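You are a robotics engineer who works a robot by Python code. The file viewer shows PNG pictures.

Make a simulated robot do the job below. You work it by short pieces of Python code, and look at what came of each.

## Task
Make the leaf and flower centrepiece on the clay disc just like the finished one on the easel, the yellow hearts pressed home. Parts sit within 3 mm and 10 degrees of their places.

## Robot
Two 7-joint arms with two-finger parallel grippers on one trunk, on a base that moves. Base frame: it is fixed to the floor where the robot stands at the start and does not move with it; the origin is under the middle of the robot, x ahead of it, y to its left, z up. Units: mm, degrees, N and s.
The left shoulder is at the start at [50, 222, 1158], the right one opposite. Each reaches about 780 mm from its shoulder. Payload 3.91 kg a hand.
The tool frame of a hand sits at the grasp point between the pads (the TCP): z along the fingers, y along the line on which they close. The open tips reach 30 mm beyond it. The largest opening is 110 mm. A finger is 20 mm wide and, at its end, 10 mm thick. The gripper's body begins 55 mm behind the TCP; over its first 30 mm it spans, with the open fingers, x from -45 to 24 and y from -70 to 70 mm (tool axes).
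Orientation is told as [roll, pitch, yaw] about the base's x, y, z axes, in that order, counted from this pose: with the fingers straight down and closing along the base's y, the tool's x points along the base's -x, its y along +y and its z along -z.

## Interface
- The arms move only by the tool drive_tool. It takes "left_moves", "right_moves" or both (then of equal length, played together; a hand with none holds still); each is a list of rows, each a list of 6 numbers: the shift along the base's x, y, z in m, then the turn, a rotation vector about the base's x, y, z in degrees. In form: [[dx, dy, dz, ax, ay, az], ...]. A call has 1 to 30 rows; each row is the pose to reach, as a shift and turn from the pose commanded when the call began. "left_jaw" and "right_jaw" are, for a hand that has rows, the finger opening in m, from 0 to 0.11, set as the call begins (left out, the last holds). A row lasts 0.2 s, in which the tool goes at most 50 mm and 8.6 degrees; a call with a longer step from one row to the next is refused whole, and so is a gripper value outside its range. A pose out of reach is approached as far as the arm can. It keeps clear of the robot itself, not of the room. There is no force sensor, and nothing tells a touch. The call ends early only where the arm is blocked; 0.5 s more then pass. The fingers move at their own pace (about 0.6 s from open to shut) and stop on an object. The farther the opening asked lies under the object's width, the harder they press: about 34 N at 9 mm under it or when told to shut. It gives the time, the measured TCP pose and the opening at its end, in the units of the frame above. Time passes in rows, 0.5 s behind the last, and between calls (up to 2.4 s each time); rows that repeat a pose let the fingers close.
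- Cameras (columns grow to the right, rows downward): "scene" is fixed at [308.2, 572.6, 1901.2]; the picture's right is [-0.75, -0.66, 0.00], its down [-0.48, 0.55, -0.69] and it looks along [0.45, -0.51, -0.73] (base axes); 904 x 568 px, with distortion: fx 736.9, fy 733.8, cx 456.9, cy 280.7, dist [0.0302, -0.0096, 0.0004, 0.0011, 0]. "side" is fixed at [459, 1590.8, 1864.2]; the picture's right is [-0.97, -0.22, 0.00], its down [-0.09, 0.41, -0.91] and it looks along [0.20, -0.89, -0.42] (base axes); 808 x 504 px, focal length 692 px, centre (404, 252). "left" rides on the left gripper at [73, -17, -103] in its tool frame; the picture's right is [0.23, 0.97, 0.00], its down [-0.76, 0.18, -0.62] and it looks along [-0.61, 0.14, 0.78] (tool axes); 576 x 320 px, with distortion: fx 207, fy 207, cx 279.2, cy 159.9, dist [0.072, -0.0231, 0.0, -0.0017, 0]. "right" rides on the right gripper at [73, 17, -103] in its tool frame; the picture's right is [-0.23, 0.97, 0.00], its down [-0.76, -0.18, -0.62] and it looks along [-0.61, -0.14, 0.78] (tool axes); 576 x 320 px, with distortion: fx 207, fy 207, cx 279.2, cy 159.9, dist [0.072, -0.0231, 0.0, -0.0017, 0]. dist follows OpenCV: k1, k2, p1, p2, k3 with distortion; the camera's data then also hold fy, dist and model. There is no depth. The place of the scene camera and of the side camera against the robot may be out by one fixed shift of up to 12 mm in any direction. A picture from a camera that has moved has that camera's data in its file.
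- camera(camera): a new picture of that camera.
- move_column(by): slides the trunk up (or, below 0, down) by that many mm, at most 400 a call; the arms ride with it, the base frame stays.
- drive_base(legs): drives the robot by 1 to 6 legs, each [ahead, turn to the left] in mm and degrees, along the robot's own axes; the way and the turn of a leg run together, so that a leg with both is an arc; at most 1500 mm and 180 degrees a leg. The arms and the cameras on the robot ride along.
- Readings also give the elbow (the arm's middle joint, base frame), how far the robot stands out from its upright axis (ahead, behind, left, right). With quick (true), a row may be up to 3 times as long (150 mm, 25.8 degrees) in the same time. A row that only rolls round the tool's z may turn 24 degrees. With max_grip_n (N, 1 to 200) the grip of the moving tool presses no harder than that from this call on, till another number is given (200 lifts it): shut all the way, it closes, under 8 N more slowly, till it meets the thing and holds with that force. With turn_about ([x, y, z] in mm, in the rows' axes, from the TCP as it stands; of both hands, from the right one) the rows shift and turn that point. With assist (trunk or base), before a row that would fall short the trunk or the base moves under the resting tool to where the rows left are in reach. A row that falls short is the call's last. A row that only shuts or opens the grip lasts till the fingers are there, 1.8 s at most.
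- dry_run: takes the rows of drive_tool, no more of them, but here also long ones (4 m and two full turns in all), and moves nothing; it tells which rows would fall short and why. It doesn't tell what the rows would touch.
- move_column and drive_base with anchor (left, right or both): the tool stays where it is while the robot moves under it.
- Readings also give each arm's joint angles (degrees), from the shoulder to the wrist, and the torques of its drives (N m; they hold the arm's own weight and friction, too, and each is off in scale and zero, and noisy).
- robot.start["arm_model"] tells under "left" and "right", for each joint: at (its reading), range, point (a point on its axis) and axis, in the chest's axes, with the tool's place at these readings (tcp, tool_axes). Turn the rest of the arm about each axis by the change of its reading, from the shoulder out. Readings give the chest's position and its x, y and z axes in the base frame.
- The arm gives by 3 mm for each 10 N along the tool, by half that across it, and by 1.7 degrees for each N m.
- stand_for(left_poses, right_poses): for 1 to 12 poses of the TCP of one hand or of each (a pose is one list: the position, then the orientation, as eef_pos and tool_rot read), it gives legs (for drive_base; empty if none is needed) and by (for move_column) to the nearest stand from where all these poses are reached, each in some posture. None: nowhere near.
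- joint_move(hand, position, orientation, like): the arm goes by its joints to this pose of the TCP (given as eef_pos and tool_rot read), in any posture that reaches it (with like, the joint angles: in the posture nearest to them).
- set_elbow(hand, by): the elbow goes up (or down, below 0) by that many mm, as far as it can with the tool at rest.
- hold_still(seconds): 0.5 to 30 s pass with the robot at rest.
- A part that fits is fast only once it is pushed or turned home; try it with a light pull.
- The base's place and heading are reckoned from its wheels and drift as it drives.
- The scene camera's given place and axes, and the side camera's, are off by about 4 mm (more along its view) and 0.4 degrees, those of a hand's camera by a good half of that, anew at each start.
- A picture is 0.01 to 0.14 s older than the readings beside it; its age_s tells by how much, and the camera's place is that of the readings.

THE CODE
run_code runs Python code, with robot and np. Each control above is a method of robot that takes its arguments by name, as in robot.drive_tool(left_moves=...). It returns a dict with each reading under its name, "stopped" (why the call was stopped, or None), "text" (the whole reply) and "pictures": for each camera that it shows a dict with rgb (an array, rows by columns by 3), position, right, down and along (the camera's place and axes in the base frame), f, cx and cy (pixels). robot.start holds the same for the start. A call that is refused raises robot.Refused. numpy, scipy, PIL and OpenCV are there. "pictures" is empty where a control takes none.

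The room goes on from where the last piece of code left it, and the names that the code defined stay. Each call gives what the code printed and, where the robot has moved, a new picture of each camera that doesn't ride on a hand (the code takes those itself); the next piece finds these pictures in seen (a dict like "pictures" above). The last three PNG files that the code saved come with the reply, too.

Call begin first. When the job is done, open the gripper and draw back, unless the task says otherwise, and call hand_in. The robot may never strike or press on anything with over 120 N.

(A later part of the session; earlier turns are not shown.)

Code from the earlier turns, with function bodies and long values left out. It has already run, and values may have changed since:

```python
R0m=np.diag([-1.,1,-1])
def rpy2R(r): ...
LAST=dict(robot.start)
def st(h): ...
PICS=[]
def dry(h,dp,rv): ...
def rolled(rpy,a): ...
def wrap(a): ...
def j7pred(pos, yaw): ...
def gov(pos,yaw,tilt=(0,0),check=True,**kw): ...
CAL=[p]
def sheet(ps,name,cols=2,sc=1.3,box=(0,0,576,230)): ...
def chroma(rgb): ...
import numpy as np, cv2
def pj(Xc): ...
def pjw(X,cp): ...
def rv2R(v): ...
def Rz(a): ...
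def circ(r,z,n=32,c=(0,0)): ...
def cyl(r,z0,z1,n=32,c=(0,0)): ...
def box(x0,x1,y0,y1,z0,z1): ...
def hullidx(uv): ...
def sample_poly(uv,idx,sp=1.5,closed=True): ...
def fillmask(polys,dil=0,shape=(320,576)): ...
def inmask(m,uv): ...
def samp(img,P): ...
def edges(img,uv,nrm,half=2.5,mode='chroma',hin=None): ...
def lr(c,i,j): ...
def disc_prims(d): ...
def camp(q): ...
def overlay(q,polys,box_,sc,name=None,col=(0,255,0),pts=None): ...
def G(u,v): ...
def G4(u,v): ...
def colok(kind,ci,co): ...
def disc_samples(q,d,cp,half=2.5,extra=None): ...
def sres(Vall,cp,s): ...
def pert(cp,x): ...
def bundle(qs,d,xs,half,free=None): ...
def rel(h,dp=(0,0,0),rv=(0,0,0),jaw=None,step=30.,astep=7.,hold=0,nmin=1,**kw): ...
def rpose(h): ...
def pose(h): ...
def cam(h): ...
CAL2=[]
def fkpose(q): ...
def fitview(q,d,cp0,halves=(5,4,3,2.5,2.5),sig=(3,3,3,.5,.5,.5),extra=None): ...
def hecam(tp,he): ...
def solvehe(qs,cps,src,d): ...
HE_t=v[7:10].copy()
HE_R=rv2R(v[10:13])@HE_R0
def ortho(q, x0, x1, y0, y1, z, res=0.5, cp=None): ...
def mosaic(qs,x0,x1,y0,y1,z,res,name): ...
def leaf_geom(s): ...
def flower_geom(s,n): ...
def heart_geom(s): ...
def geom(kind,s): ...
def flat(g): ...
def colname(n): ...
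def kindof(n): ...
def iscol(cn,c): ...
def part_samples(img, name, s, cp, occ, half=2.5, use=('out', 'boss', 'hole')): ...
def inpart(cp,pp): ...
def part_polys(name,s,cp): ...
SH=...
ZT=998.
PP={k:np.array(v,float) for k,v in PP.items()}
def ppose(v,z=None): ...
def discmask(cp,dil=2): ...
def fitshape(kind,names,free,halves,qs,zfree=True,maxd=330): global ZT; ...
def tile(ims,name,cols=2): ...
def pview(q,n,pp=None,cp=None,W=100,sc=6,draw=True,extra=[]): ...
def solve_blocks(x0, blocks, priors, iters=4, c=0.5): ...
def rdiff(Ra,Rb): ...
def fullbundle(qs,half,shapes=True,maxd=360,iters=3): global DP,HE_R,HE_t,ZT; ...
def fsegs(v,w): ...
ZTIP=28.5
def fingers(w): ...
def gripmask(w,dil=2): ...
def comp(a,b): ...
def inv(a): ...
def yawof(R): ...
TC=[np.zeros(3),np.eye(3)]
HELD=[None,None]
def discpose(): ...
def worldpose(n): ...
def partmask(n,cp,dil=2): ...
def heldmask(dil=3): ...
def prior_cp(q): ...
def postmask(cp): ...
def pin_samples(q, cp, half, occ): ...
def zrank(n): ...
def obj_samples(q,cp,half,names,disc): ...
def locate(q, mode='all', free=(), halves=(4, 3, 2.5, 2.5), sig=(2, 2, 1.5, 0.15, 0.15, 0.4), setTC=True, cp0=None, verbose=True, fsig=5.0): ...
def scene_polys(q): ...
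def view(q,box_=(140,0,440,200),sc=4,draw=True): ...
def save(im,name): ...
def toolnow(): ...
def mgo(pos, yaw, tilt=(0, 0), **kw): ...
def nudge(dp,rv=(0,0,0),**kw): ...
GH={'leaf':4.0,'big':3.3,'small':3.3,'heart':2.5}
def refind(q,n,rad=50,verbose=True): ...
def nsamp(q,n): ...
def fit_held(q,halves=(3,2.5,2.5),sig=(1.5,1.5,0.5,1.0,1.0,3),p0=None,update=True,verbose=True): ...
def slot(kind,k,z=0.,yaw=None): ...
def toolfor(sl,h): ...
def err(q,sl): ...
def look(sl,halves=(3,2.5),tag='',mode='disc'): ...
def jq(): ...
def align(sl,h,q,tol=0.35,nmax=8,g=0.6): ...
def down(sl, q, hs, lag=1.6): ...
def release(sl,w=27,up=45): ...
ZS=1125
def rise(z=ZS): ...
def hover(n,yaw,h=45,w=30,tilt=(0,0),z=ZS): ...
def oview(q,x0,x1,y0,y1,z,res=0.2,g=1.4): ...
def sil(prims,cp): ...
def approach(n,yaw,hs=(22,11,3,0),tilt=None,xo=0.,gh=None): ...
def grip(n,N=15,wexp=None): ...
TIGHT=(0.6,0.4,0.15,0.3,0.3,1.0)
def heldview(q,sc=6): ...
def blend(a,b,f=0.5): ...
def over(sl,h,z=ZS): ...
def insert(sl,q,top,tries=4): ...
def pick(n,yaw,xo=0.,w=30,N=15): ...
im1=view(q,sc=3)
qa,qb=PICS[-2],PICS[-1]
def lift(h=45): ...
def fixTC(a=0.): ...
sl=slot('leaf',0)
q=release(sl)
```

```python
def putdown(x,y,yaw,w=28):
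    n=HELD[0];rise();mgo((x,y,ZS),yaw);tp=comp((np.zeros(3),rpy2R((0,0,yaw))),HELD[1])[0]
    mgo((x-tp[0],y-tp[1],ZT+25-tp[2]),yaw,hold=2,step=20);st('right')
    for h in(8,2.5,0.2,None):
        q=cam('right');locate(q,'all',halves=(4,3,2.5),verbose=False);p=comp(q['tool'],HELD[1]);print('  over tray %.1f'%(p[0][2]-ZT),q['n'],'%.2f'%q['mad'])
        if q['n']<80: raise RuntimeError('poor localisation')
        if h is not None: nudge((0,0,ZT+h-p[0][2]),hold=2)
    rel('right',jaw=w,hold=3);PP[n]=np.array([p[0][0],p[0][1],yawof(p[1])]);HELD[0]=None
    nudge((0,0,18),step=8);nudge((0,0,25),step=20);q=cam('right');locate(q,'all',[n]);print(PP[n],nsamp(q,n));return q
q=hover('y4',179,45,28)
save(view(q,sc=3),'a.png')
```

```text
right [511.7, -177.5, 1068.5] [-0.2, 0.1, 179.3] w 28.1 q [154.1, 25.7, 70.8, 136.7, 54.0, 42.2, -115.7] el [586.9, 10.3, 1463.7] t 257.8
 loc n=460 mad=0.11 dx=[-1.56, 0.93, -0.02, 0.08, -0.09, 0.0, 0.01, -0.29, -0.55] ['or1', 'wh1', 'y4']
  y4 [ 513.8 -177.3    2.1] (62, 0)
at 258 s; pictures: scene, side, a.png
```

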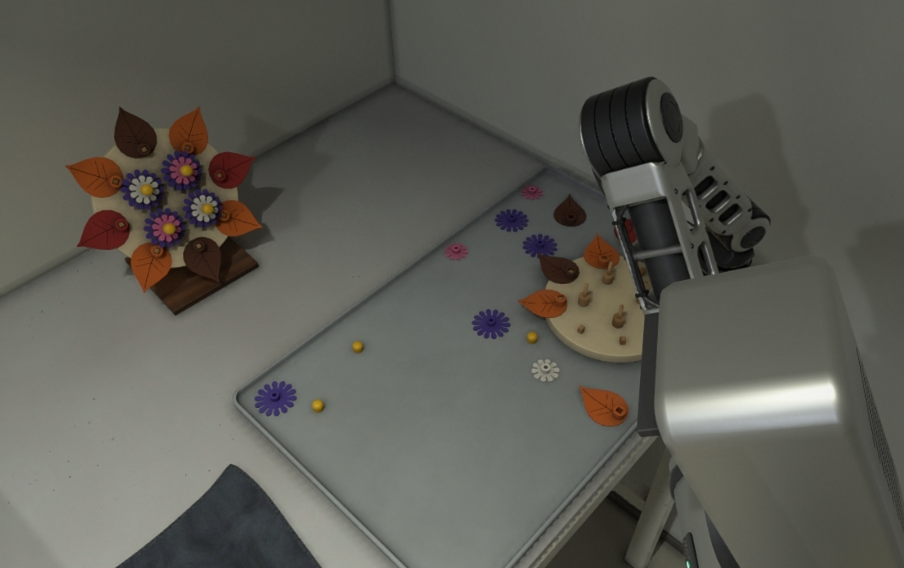

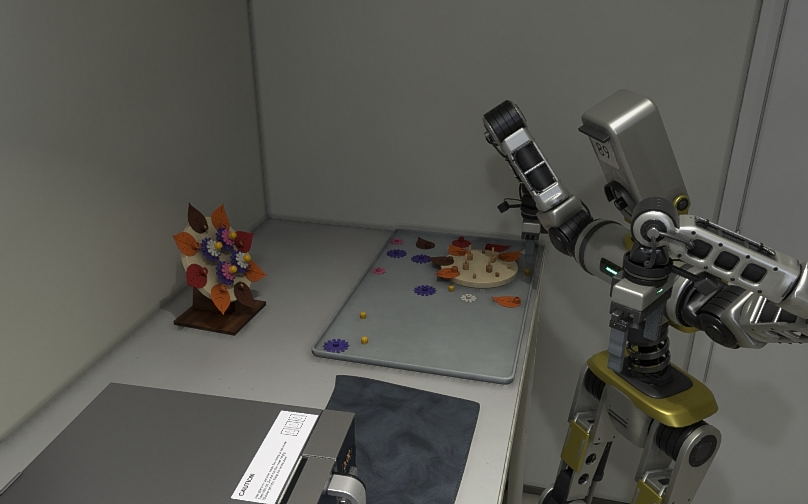

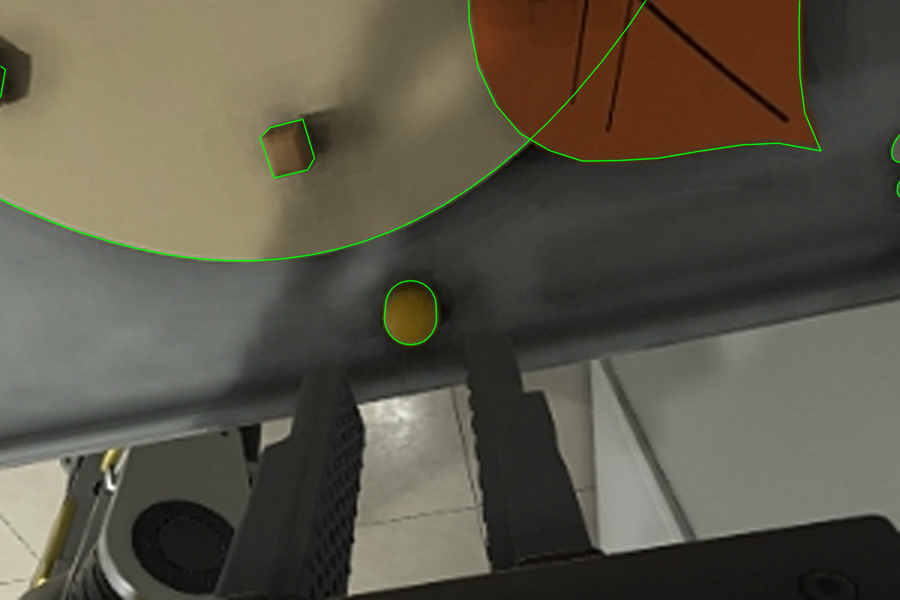

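```python
PM='all'
import inspect
def approach(n,yaw,hs=(22,11,3,0),tilt=None,xo=0.,gh=None):
    k=kindof(n);q=PICS[-1];gh=GH[k] if gh is None else gh
    Rt=rpy2R((0,0,yaw)) if tilt is None else rv2R(tilt)@rpy2R((0,0,yaw))
    for h in hs:
        a,b=nsamp(q,n)
        if a<(40 if k!='heart' else 20): raise RuntimeError('part not seen where expected %s %s'%(n,(a,b)))
        tip=np.array([PP[n][0],PP[n][1],ZT+gh+h]);tgt=tip-Rt@np.array([0.3+xo,0.3,ZTIP]);v0=PP[n].copy()
        dp=tgt-q['tool'][0]
        if np.linalg.norm(dp[:2])<1.5: dp[:2]*=0.6
        nudge(dp,rdiff(Rt,q['tool'][1]),hold=2)
        q=cam('right');locate(q,PM,[n],halves=(3,2.5,2.5),verbose=False)
        rp=comp(inv(q['tool']),ppose(PP[n]))
        print(' h',h,'part in tool',rp[0].round(2).tolist(),'tips over tray %.1f'%((q['tool'][0]+q['tool'][1]@[0.3+xo,0,ZTIP])[2]-ZT),'n',q['n'],nsamp(q,n),'mad %.2f'%q['mad'],'dx',q['dx'].round(1).tolist())
        if q['tool'][0][2]-tgt[2]>2.5: nudge((0,0,15));raise RuntimeError('descent blocked')
        if np.linalg.norm(PP[n][:2]-v0[:2])>2.5: raise RuntimeError('part moved')
    a,b=nsamp(q,n)
    if a<15: raise RuntimeError('part not seen at the end')
    return q
def grip(n,N=15,wexp=None):
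    rel('right',jaw=0,hold=7,max_grip_n=N);w=LAST['right_grip_width'];print(' width',w)
    q=cam('right');locate(q,PM,[n],halves=(3,2.5,2.5),verbose=False)
    HELD[0]=n;HELD[1]=comp(inv(q['tool']),ppose(PP[n]));print(' in tool',HELD[1][0].round(2).tolist(),'yaw %.1f'%yawof(R0m@HELD[1][1]),nsamp(q,n),q['dx'].round(1).tolist())
    wexp=wexp or {'leaf':17,'big':14,'small':14,'heart':15}[kindof(n)]
    if abs(w-wexp)>2.2: raise RuntimeError('odd width')
    return q
approach('y4',179,xo=-1.5);qa=grip('y4');qb=lift()
tile([view(qa,(220,70,350,200),6),heldview(qb)],'a.png')
q=putdown(850,40,179);save(view(q,sc=3),'b.png')
```

```text
h 22 part in tool [-2.09, 0.1, 53.39] tips over tray 24.9 n 806 (66, 0) mad 0.16 dx [-0.1, 0.6, -0.1, 0.1, -0.0, -0.0, 0.2, 0.4, -0.5]
 h 11 part in tool [-1.31, -0.56, 42.6] tips over tray 14.1 n 804 (70, 0) mad 0.18 dx [0.7, -0.9, -0.7, -0.0, 0.1, 0.0, -0.0, -0.0, -1.7]
 h 3 part in tool [-0.65, 0.6, 34.04] tips over tray 5.5 n 818 (73, 0) mad 0.21 dx [0.7, 0.3, -1.0, 0.0, 0.1, 0.1, 0.0, -0.0, -3.0]
 h 0 part in tool [-1.33, -0.38, 31.05] tips over tray 2.5 n 830 (74, 0) mad 0.22 dx [0.0, -0.1, 0.3, -0.1, 0.1, 0.0, -0.2, -0.1, -3.0]
 width 15.1
 in tool [-1.41, 0.5, 31.17] yaw 175.0 (25, 0) [-0.3, 0.3, -0.3, -0.0, 0.1, -0.0, -0.0, -0.9, -0.2]
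 held y4 [-0.95, 0.38, 30.69] tilt [-0.8, -0.5] yaw 175.1 n 31 0 mad 0.19 sd [0.36, 0.23, 0.62, 1.4, 1.38, 2.87]
right [853.0, 38.2, 1052.1] [0.0, 0.0, 179.1] w 15.1 q [107.2, -0.4, 105.8, 89.9, 72.2, 75.0, -44.1] el [637.8, 223.4, 1310.6] t 271.3
  over tray 25.4 494 0.14
  over tray 8.2 258 0.17
  over tray 2.4 238 0.20
  over tray 0.0 229 0.18
 loc n=659 mad=0.14 dx=[-1.06, -1.04, -0.16, -0.04, -0.22, -0.16, -0.31, -0.04, -0.75] ['disc', 'br2', 'pur2', 'pur3', 'y1', 'y2', 'y4']
[850.5  39.9  -6.4] (60, 0)
at 277 s; pictures: scene, side, a.png, b.png
```

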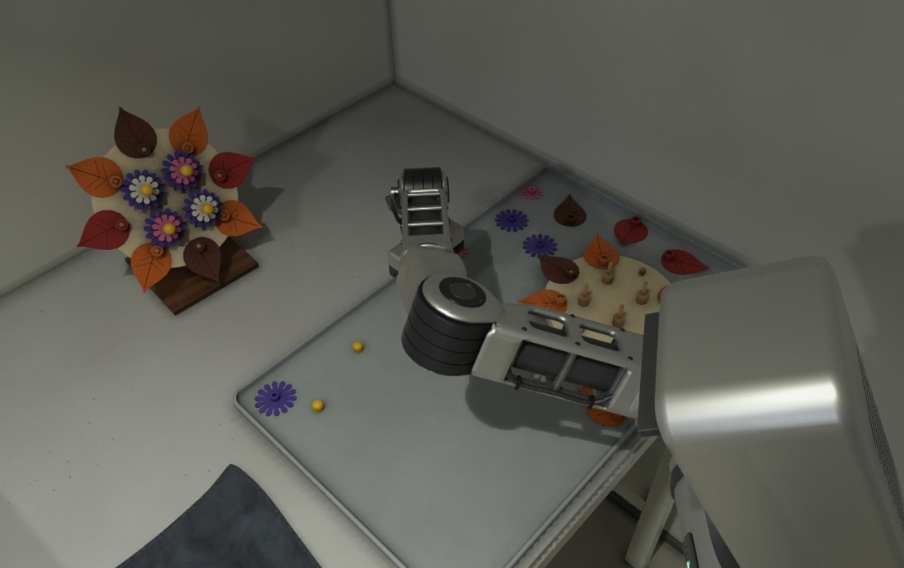

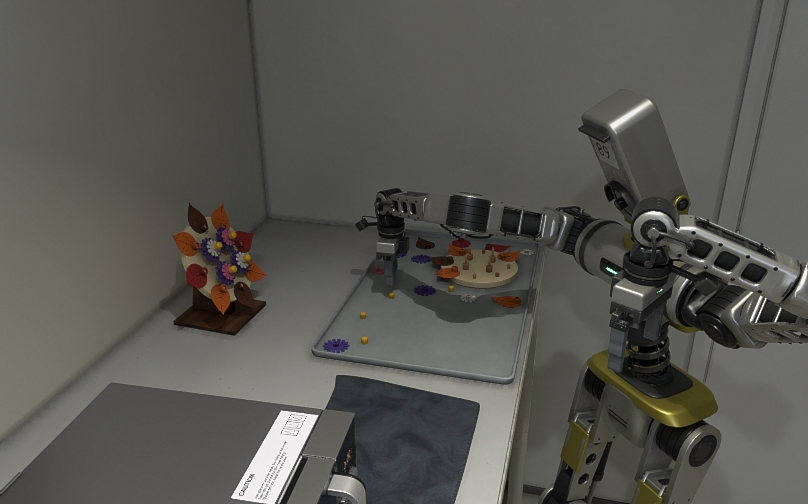

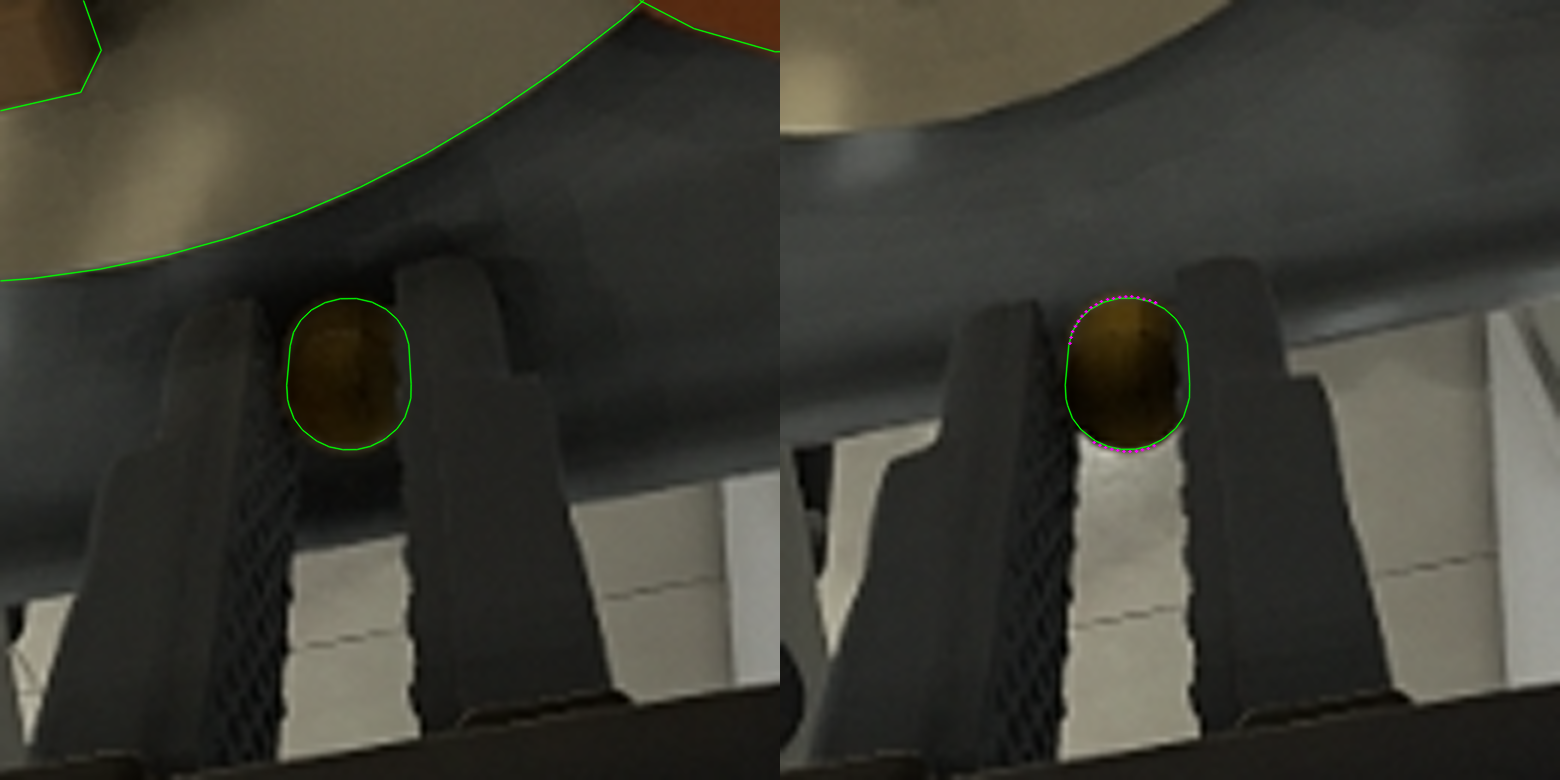

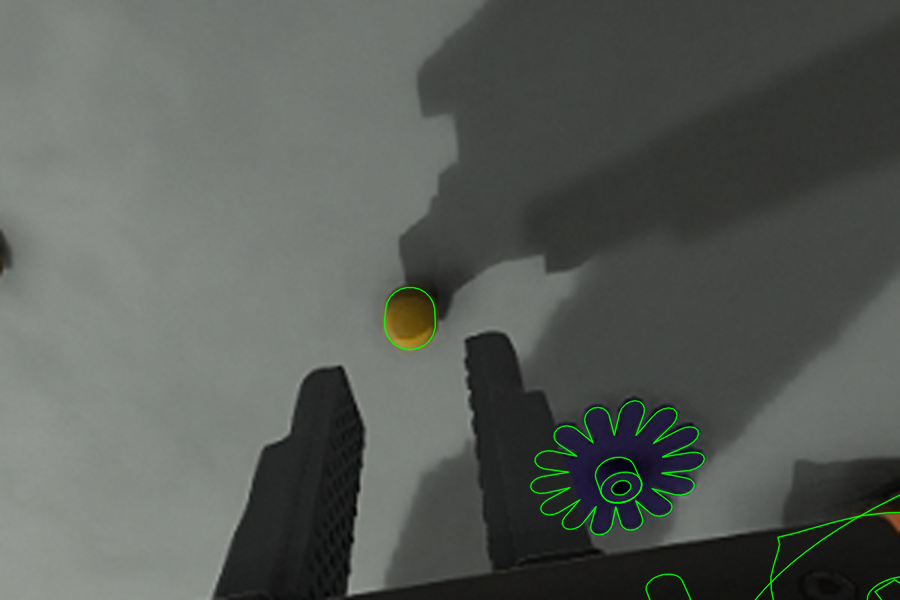

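```python
def hover(n,yaw,h=45,w=30,tilt=(0,0),z=ZS):
    rise(z);v=PP[n]
    mgo((v[0],v[1],z),yaw,tilt,jaw=w)
    mgo((v[0],v[1],ZT+ZTIP+h),yaw,tilt,hold=2,step=20);st('right')
    q=cam('right');locate(q,PM,[n],halves=(5,4,3,2.5));print(' ',n,PP[n],nsamp(q,n))
    return q
qa,qb=pick('wh2',100,w=27)
tile([view(qa,(220,70,350,200),6),heldview(qb)],'a.png')
q=putdown(790,70,130);save(view(q,sc=3),'b.png')
```

```text
right [654.2, -0.6, 1070.9] [-0.1, -0.2, 100.2] w 27.5 q [107.8, -15.1, 93.8, 137.2, 77.5, 78.4, -0.5] el [586.1, 275.5, 1314.7] t 281.7
 loc n=756 mad=0.11 dx=[1.2, -0.3, 0.02, 0.13, 0.05, 0.04, -0.01, -0.22, 0.22] ['or4', 'or1', 'pur3', 'wh2', 'y3', 'y4']
  wh2 [653.6  -0.2   7.6] (98, 32)
 h 22 part in tool [0.94, 0.76, 53.72] tips over tray 25.2 n 825 (90, 34) mad 0.13 dx [0.3, -0.6, -0.3, 0.2, 0.1, -0.0, 0.1, -0.0, 0.0]
 h 11 part in tool [0.87, 0.38, 43.29] tips over tray 14.8 n 869 (87, 36) mad 0.13 dx [0.1, -0.3, -0.4, 0.3, 0.1, -0.1, 0.0, -0.0, 0.0]
 h 3 part in tool [-0.52, 1.4, 33.84] tips over tray 5.3 n 917 (83, 37) mad 0.15 dx [-0.0, -0.9, -0.0, 0.2, 0.1, -0.0, -0.0, -0.0, 0.1]
 h 0 part in tool [0.64, 0.49, 32.39] tips over tray 3.9 n 922 (83, 37) mad 0.15 dx [-0.0, -0.2, -0.5, 0.3, 0.2, 0.0, -0.0, -0.0, -0.2]
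 width 12.6
 in tool [0.52, 0.17, 32.35] yaw -92.5 (54, 20) [0.8, -0.3, -0.3, 0.3, 0.0, -0.0, 0.2, 0.3, 0.4]
 held wh2 [0.1, 0.05, 32.34] tilt [-0.5, 0.1] yaw -92.5 n 28 28 mad 0.13 sd [0.48, 0.3, 0.67, 1.46, 1.42, 2.97]
right [789.5, 70.9, 1055.1] [-0.4, -0.1, 130.1] w 12.6 q [104.2, -14.3, 101.0, 107.5, 79.3, 79.2, -1.1] el [593.8, 278.3, 1295.1] t 293.5
  over tray 26.0 380 0.14
  over tray 8.0 421 0.16
  over tray 2.4 434 0.17
  over tray 0.2 440 0.17
 loc n=454 mad=0.11 dx=[-0.49, -0.12, -0.82, -0.08, -0.06, 0.0, 0.22, -0.39, 0.04] ['pur3', 'wh2', 'y1', 'y2', 'y3', 'y4']
[789.2  70.2  37.8] (96, 32)
at 299 s; pictures: scene, side, a.png, b.png
```

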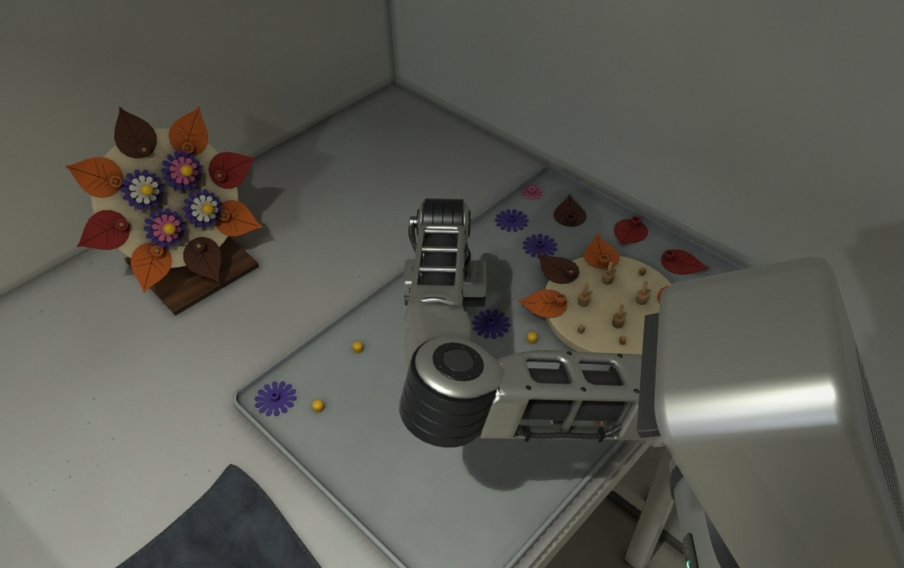

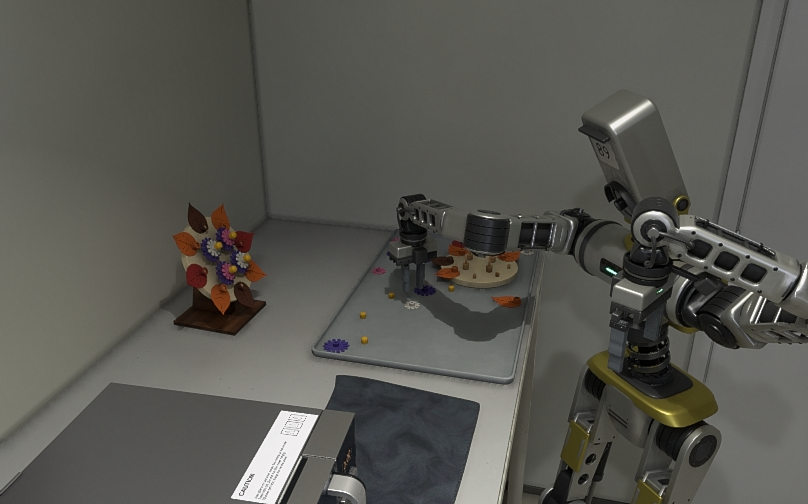

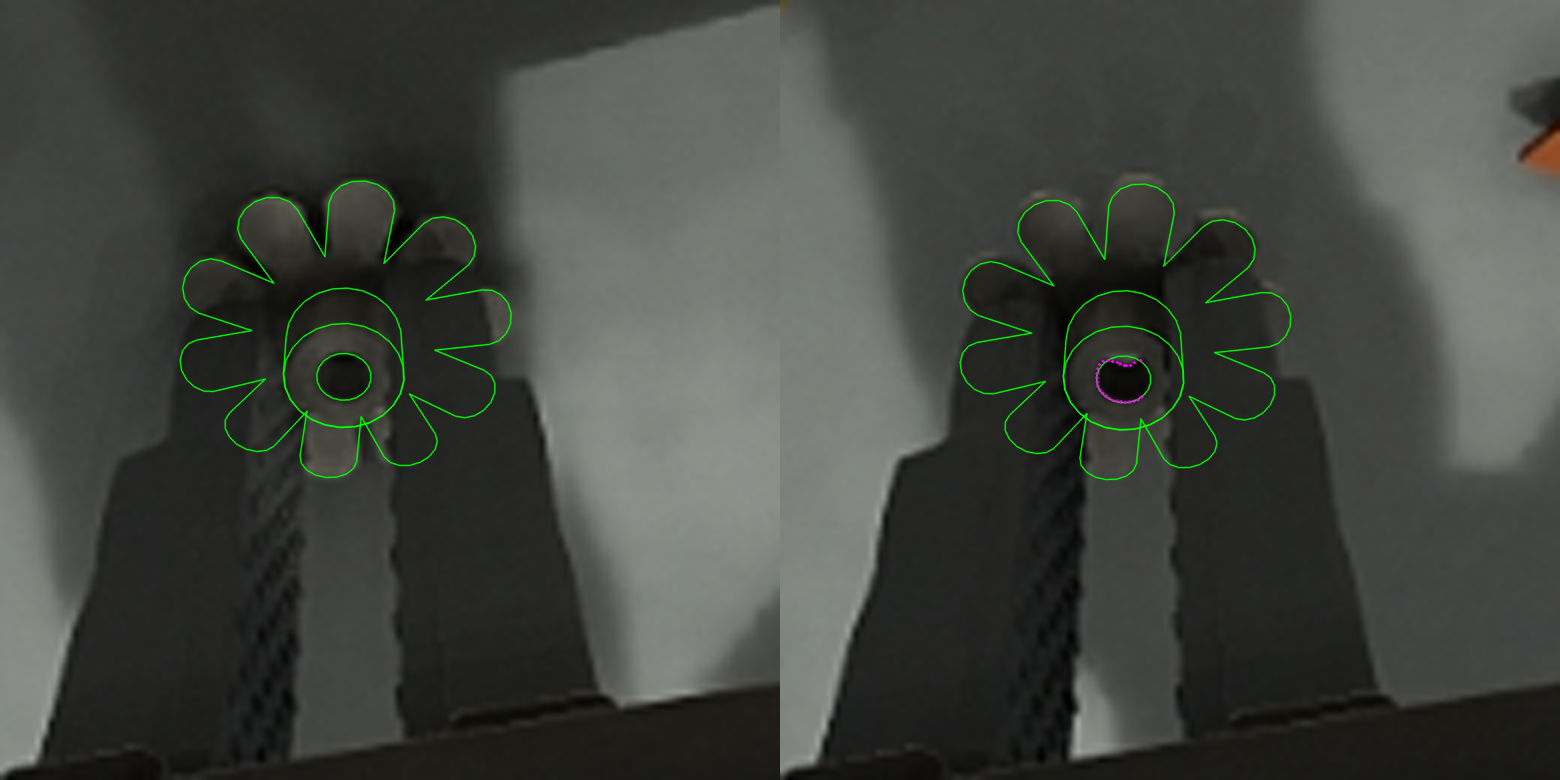

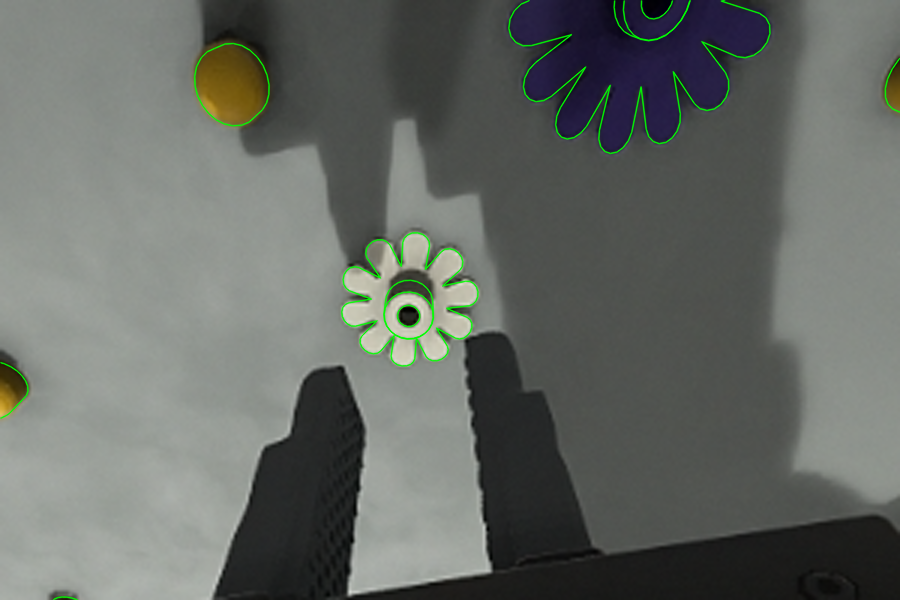

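```python
def oview2(q,x0,x1,y0,y1,z,res=0.4,g=1.8):
    im,w=ortho(q,x0,x1,y0,y1,z,res);im=np.clip(im*g,0,255).astype(np.uint8)
    for x in range(int(np.ceil(x0/50)*50),int(x1),50):
        u=int((x-x0)/res);im[:8,u]=255;cv2.putText(im,str(x),(u-12,22),0,0.4,(255,255,0),1)
    for y in range(int(np.ceil(y0/10)*10),int(y1),10):
        v=min(int((y1-y)/res),im.shape[0]-1);im[v,::12]=255;cv2.putText(im,str(y),(10,v+4),0,0.35,(255,255,0),1)
    cv2.putText(im,str(q['cp'][0].round()),(200,50),0,0.5,(255,255,255),1)
    return im
tile([oview2(q,440,1140,-450,-340,ZT-2) for q in(CAL[1],CAL[2],CAL2[15],CAL2[14],CAL[3])],'a.png',1)
```

```text
at 299 s; pictures: a.png
```

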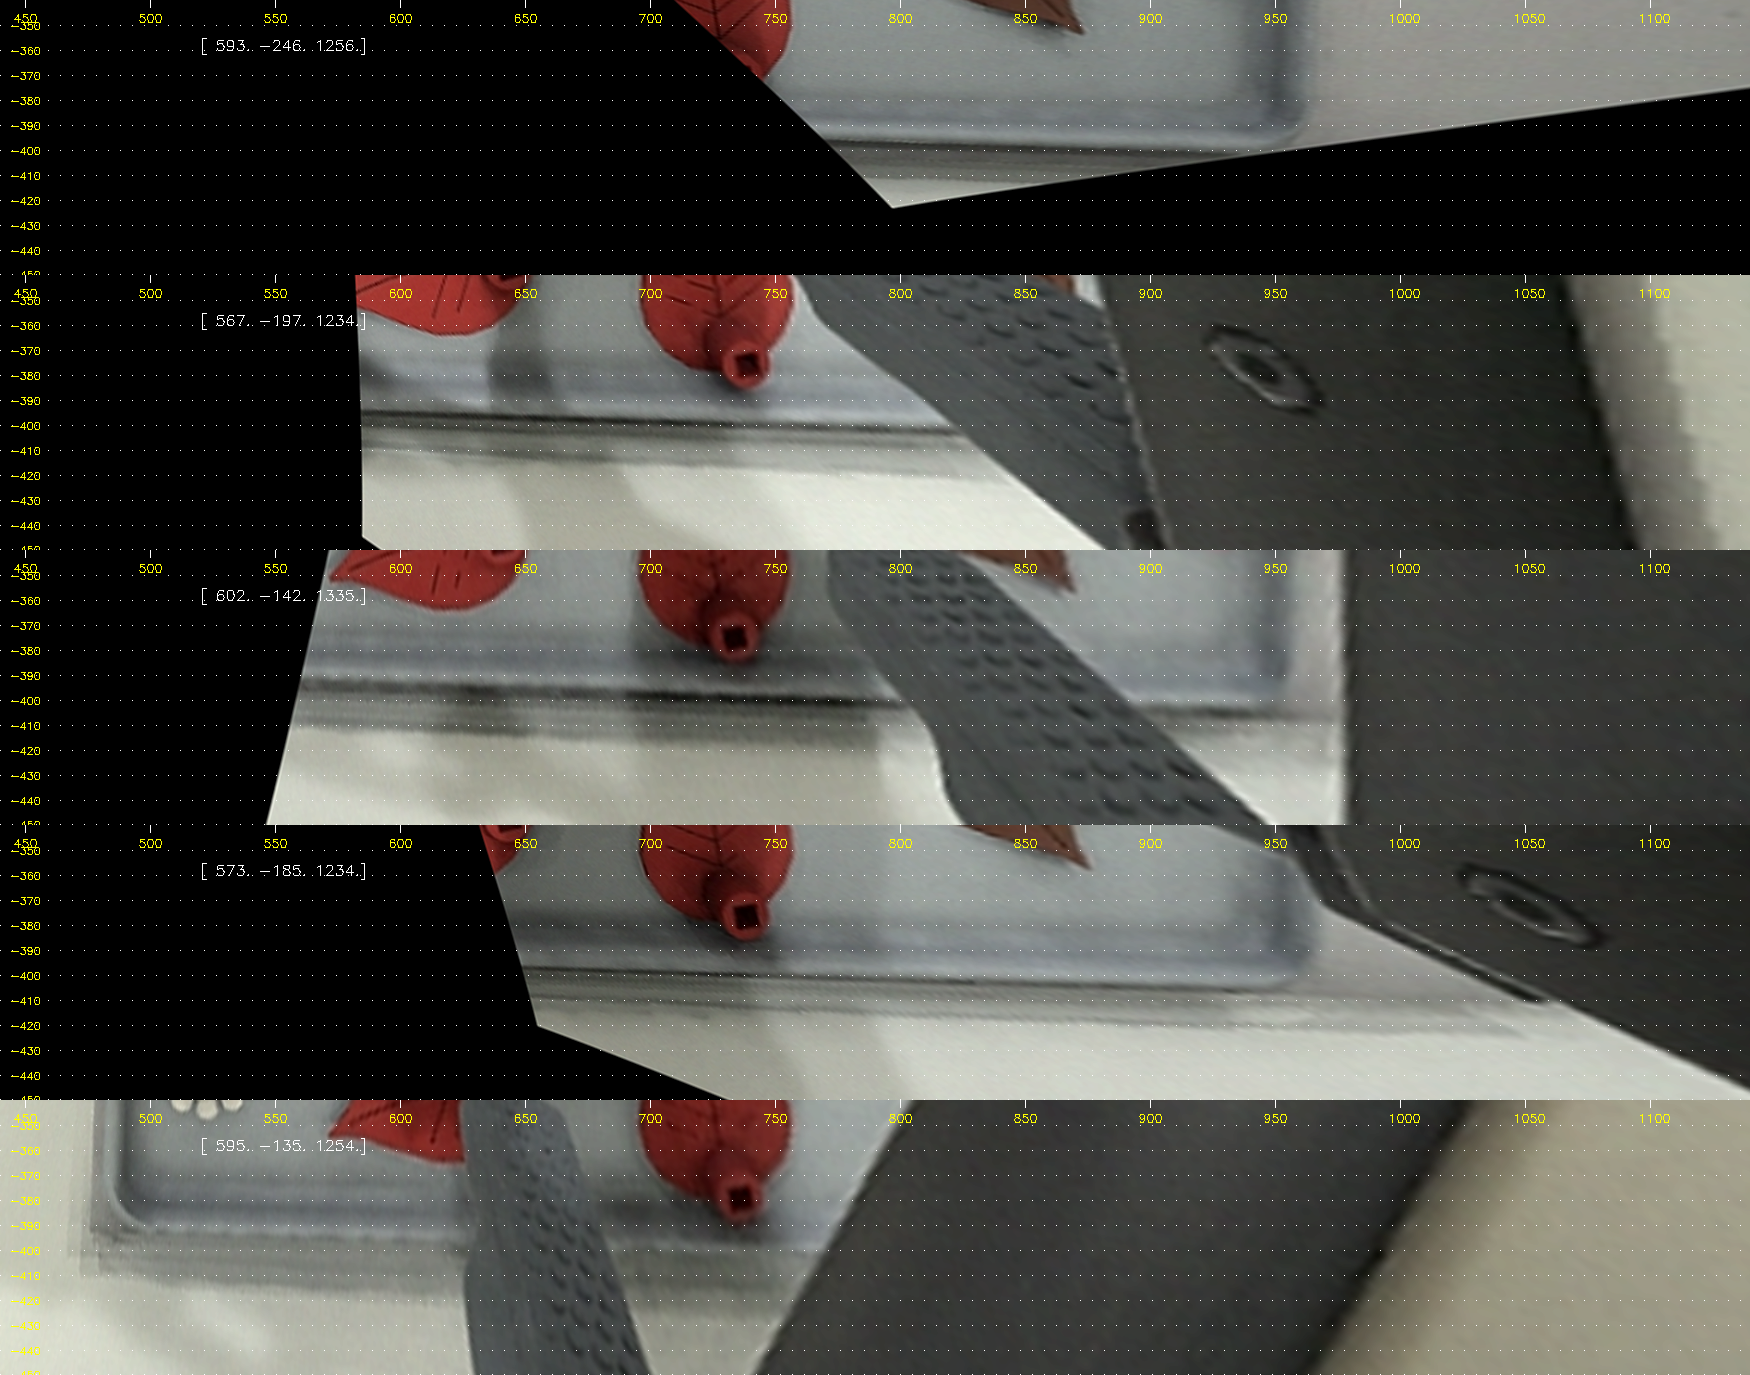

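```python
def wally(x): return -392-(x-480)*13/490
def wallgap(pos,R):
    V=np.vstack([box(-45,24,-70,70,-130,-55),box(-48,48,-48,48,-240,-130),box(55,100,-5,45,-135,-85),box(-12,12,-35,35,-55,30)])@R.T+pos
    return float((V[:,1]-wally(V[:,0])).min())
print(wallgap(np.array([*PP['br1'][:2],1030]),rpy2R((0,0,-30))))
fixTC(0)
qa,qb=pick('br1',-30);im1=heldview(qb)
sl=slot('leaf',3);q=over(sl,25);q=insert(sl,q,10.8);q=release(sl)
save(im1,'b.png');save(view(q,sc=3),'a.png')
```

```text
23.737872756515287
right [817.0, -295.2, 1069.9] [-0.4, 0.1, -29.9] w 30.3 q [101.6, 52.1, 86.9, 56.0, 80.4, 88.8, 141.5] el [692.3, -32.7, 1264.5] t 306.4
 loc n=772 mad=0.11 dx=[0.37, -0.73, 1.04, 0.12, 0.01, -0.02, -0.29, -0.09, 0.01] ['or2', 'br1', 'red1', 'pur1', 'pur2', 'pink2']
  br1 [ 818.2 -294.3  -52.7] (134, 33)
 h 22 part in tool [0.07, -0.29, 54.64] tips over tray 26.1 n 805 (126, 35) mad 0.13 dx [-0.0, -0.1, -0.1, 0.2, -0.1, -0.0, -0.0, 0.0, 0.0]
 h 11 part in tool [-0.06, -0.15, 44.45] tips over tray 16.0 n 824 (122, 35) mad 0.14 dx [0.1, 0.1, 0.1, 0.1, 0.0, 0.0, -0.0, 0.0, 0.0]
 h 3 part in tool [0.25, -0.32, 36.0] tips over tray 7.5 n 836 (113, 37) mad 0.15 dx [0.0, -0.4, 0.0, 0.1, 0.0, 0.1, -0.0, -0.0, 0.1]
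 h 0 part in tool [-0.08, 0.37, 32.08] tips over tray 3.6 n 831 (102, 40) mad 0.15 dx [0.1, 0.2, 0.1, 0.1, -0.1, -0.0, 0.0, -0.0, 0.1]
 width 16.1
 in tool [-0.11, -0.02, 32.17] yaw -22.0 (64, 12) [0.1, -0.1, -0.0, 0.0, -0.0, 0.0, 0.7, -0.9, 0.1]
 held br1 [0.52, 0.58, 31.03] tilt [-0.0, -1.1] yaw -22.9 n 86 26 mad 0.19 sd [0.34, 0.24, 0.51, 0.82, 0.74, 0.7]
right [563.9, -161.0, 1125.6] [0.0, 0.0, -159.3] w 16.1 q [142.0, 14.6, 73.7, 131.6, 49.2, 58.8, -122.7] el [601.6, 86.1, 1454.7] t 322.9
   err [-1.8, 2.49, 77.41] [0.3, -0.1, 0.1] n 506 mad 0.15 tq [2.96, -5.45, -3.01, -1.93]
   err [1.0, -0.78, 25.9] [-0.0, 0.1, -0.0] n 607 mad 0.18 tq [3.21, -5.7, -2.69, -1.76]
  al14.5 err [0.52, -0.39, 13.82] [0.0, 0.0, -0.0] n 630 mad 0.18 tq [2.03, -6.28, -2.71, -1.79]
  al14.5 err [0.58, -0.64, 13.9] [-0.0, 0.1, -0.0] n 631 mad 0.18 tq [2.31, -6.54, -3.03, -1.49]
  al14.5 err [-0.07, 0.23, 14.93] [-0.0, 0.1, -0.0] n 631 mad 0.18 tq [2.49, -5.87, -2.98, -1.43]
  al12.2 err [-0.68, -0.13, 12.24] [-0.0, 0.1, -0.0] n 634 mad 0.18 tq [2.55, -6.4, -2.79, -1.19]
  al12.2 err [-0.63, -0.04, 12.21] [-0.0, 0.1, -0.0] n 628 mad 0.20 tq [2.18, -6.86, -2.73, -1.49]
  al12.2 err [0.18, -0.88, 12.34] [-0.0, 0.0, -0.0] n 632 mad 0.18 tq [2.06, -6.12, -2.67, -1.36]
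  al12.2 err [0.78, -0.24, 11.18] [-0.1, 0.1, -0.0] n 634 mad 0.18 tq [2.74, -5.98, -2.95, -1.2]
  al12.2 err [0.04, 0.73, 12.2] [0.0, 0.1, -0.0] n 635 mad 0.18 tq [2.4, -6.79, -2.75, -1.66]
  al12.2 err [0.15, 0.59, 12.2] [-0.0, 0.1, -0.0] n 634 mad 0.19 tq [2.36, -6.25, -2.91, -1.0]
  al12.2 err [0.11, -0.41, 12.21] [0.0, 0.1, -0.0] n 631 mad 0.18 tq [2.23, -6.81, -2.19, -1.09]
  al12.2 err [0.07, -0.26, 12.22] [-0.0, 0.1, -0.0] n 629 mad 0.19 tq [2.74, -6.83, -3.07, -1.48]
  dn10.0 err [-0.69, -0.93, 10.74] [0.0, 0.0, -0.0] n 639 mad 0.18 tq [1.98, -6.77, -2.49, -1.16]
  dn8.0 err [-0.23, -0.17, 9.45] [0.0, 0.0, -0.0] n 643 mad 0.19 tq [2.99, -5.99, -2.92, -0.89]
 held br1 [0.33, 0.08, 31.46] tilt [-0.3, -0.5] yaw -22.1 n 76 14 mad 0.16 sd [0.32, 0.25, 0.52, 0.86, 0.7, 0.7]
  dn5.4 err [-0.16, -0.07, 4.84] [0.1, -0.0, -0.0] n 657 mad 0.21 tq [1.72, -5.73, -3.62, -0.7]
  dn2.8 err [-0.2, -0.1, 1.18] [0.1, -0.0, 0.1] n 653 mad 0.21 tq [1.58, -5.33, -3.44, -0.8]
  dn0.2 err [-0.17, -0.05, -0.27] [-0.0, 0.0, -0.0] n 647 mad 0.20 tq [2.09, -5.78, -2.76, -0.76]
 loc n=627 mad=0.15 dx=[-0.31, -0.26, 0.24, -0.06, -0.15, -0.04, -0.18, -0.07, -0.65] ['disc', 'or3', 'br1']
 placed br1 offset [-0.17, 0.07, 0.0] yaw -0.6 (95, 0)
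at 339 s; pictures: scene, side, b.png, a.png
```

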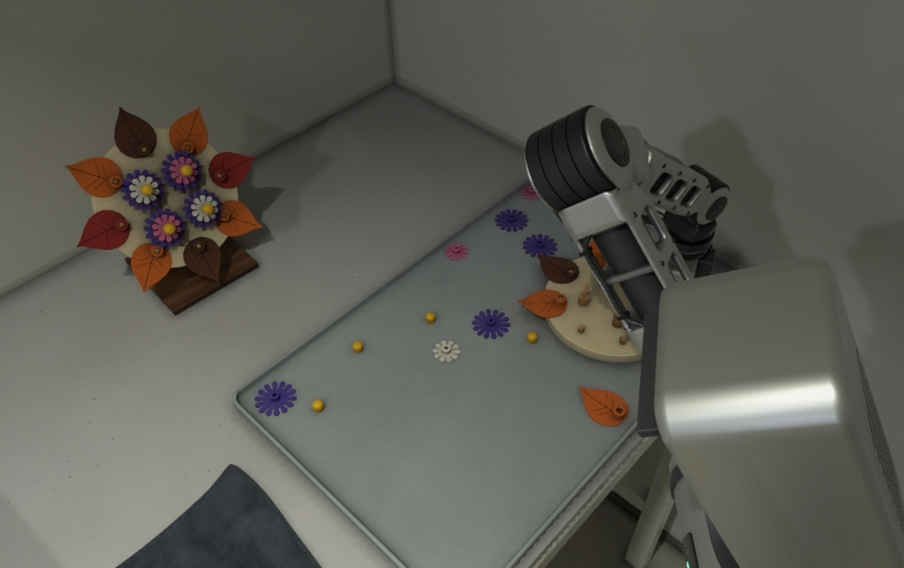

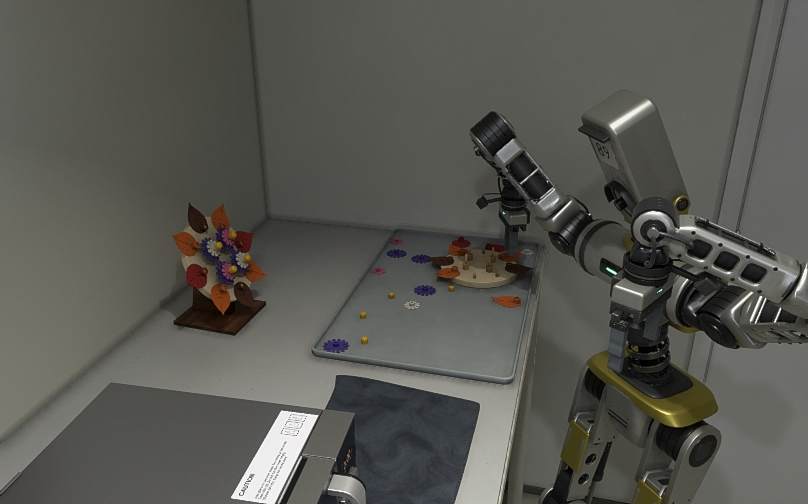

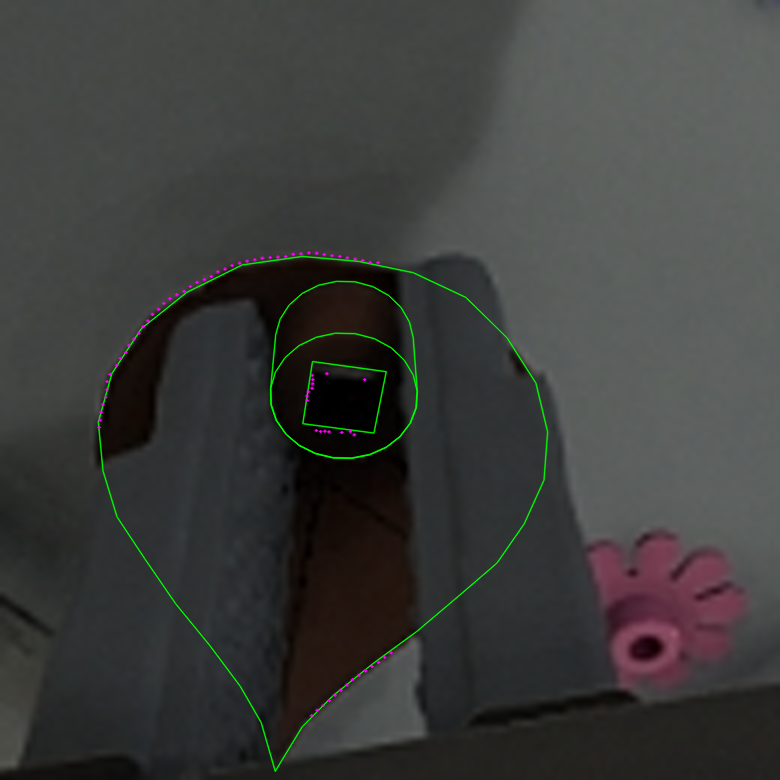

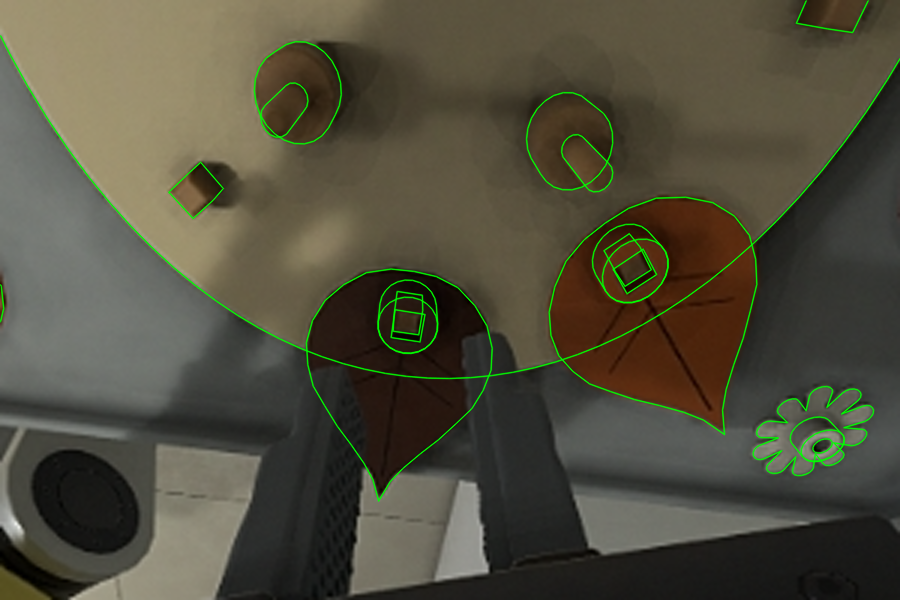

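```python
print(wallgap(np.array([*PP['red2'][:2],1030]),rpy2R((0,0,-95))))
rise();mgo((638,-240,ZS),-95,jaw=30);st('right')
q=hover('red2',-95,45);save(view(q,(0,0,576,220),2.5),'a.png')
```

```text
17.945094545579252
right [639.8, -239.6, 1126.4] [-0.4, -0.1, -94.6] w 30.1 q [157.8, 26.2, 81.9, 106.8, 31.4, 54.9, -163.0] el [579.1, -2.6, 1465.0] t 342.9
right [638.6, -326.0, 1072.7] [-0.4, 0.1, -94.7] w 30.1 q [164.0, 45.0, 76.3, 89.7, 31.7, 53.9, -166.2] el [591.0, -89.6, 1415.9] t 345.1
 loc n=649 mad=0.11 dx=[0.16, 0.85, 1.65, -0.18, -0.02, 0.06, -0.12, 0.19, -0.16] ['or3', 'red1', 'red2', 'wh1']
  red2 [ 638.2 -327.2 -165.9] (164, 32)
at 345 s; pictures: scene, side, a.png
```

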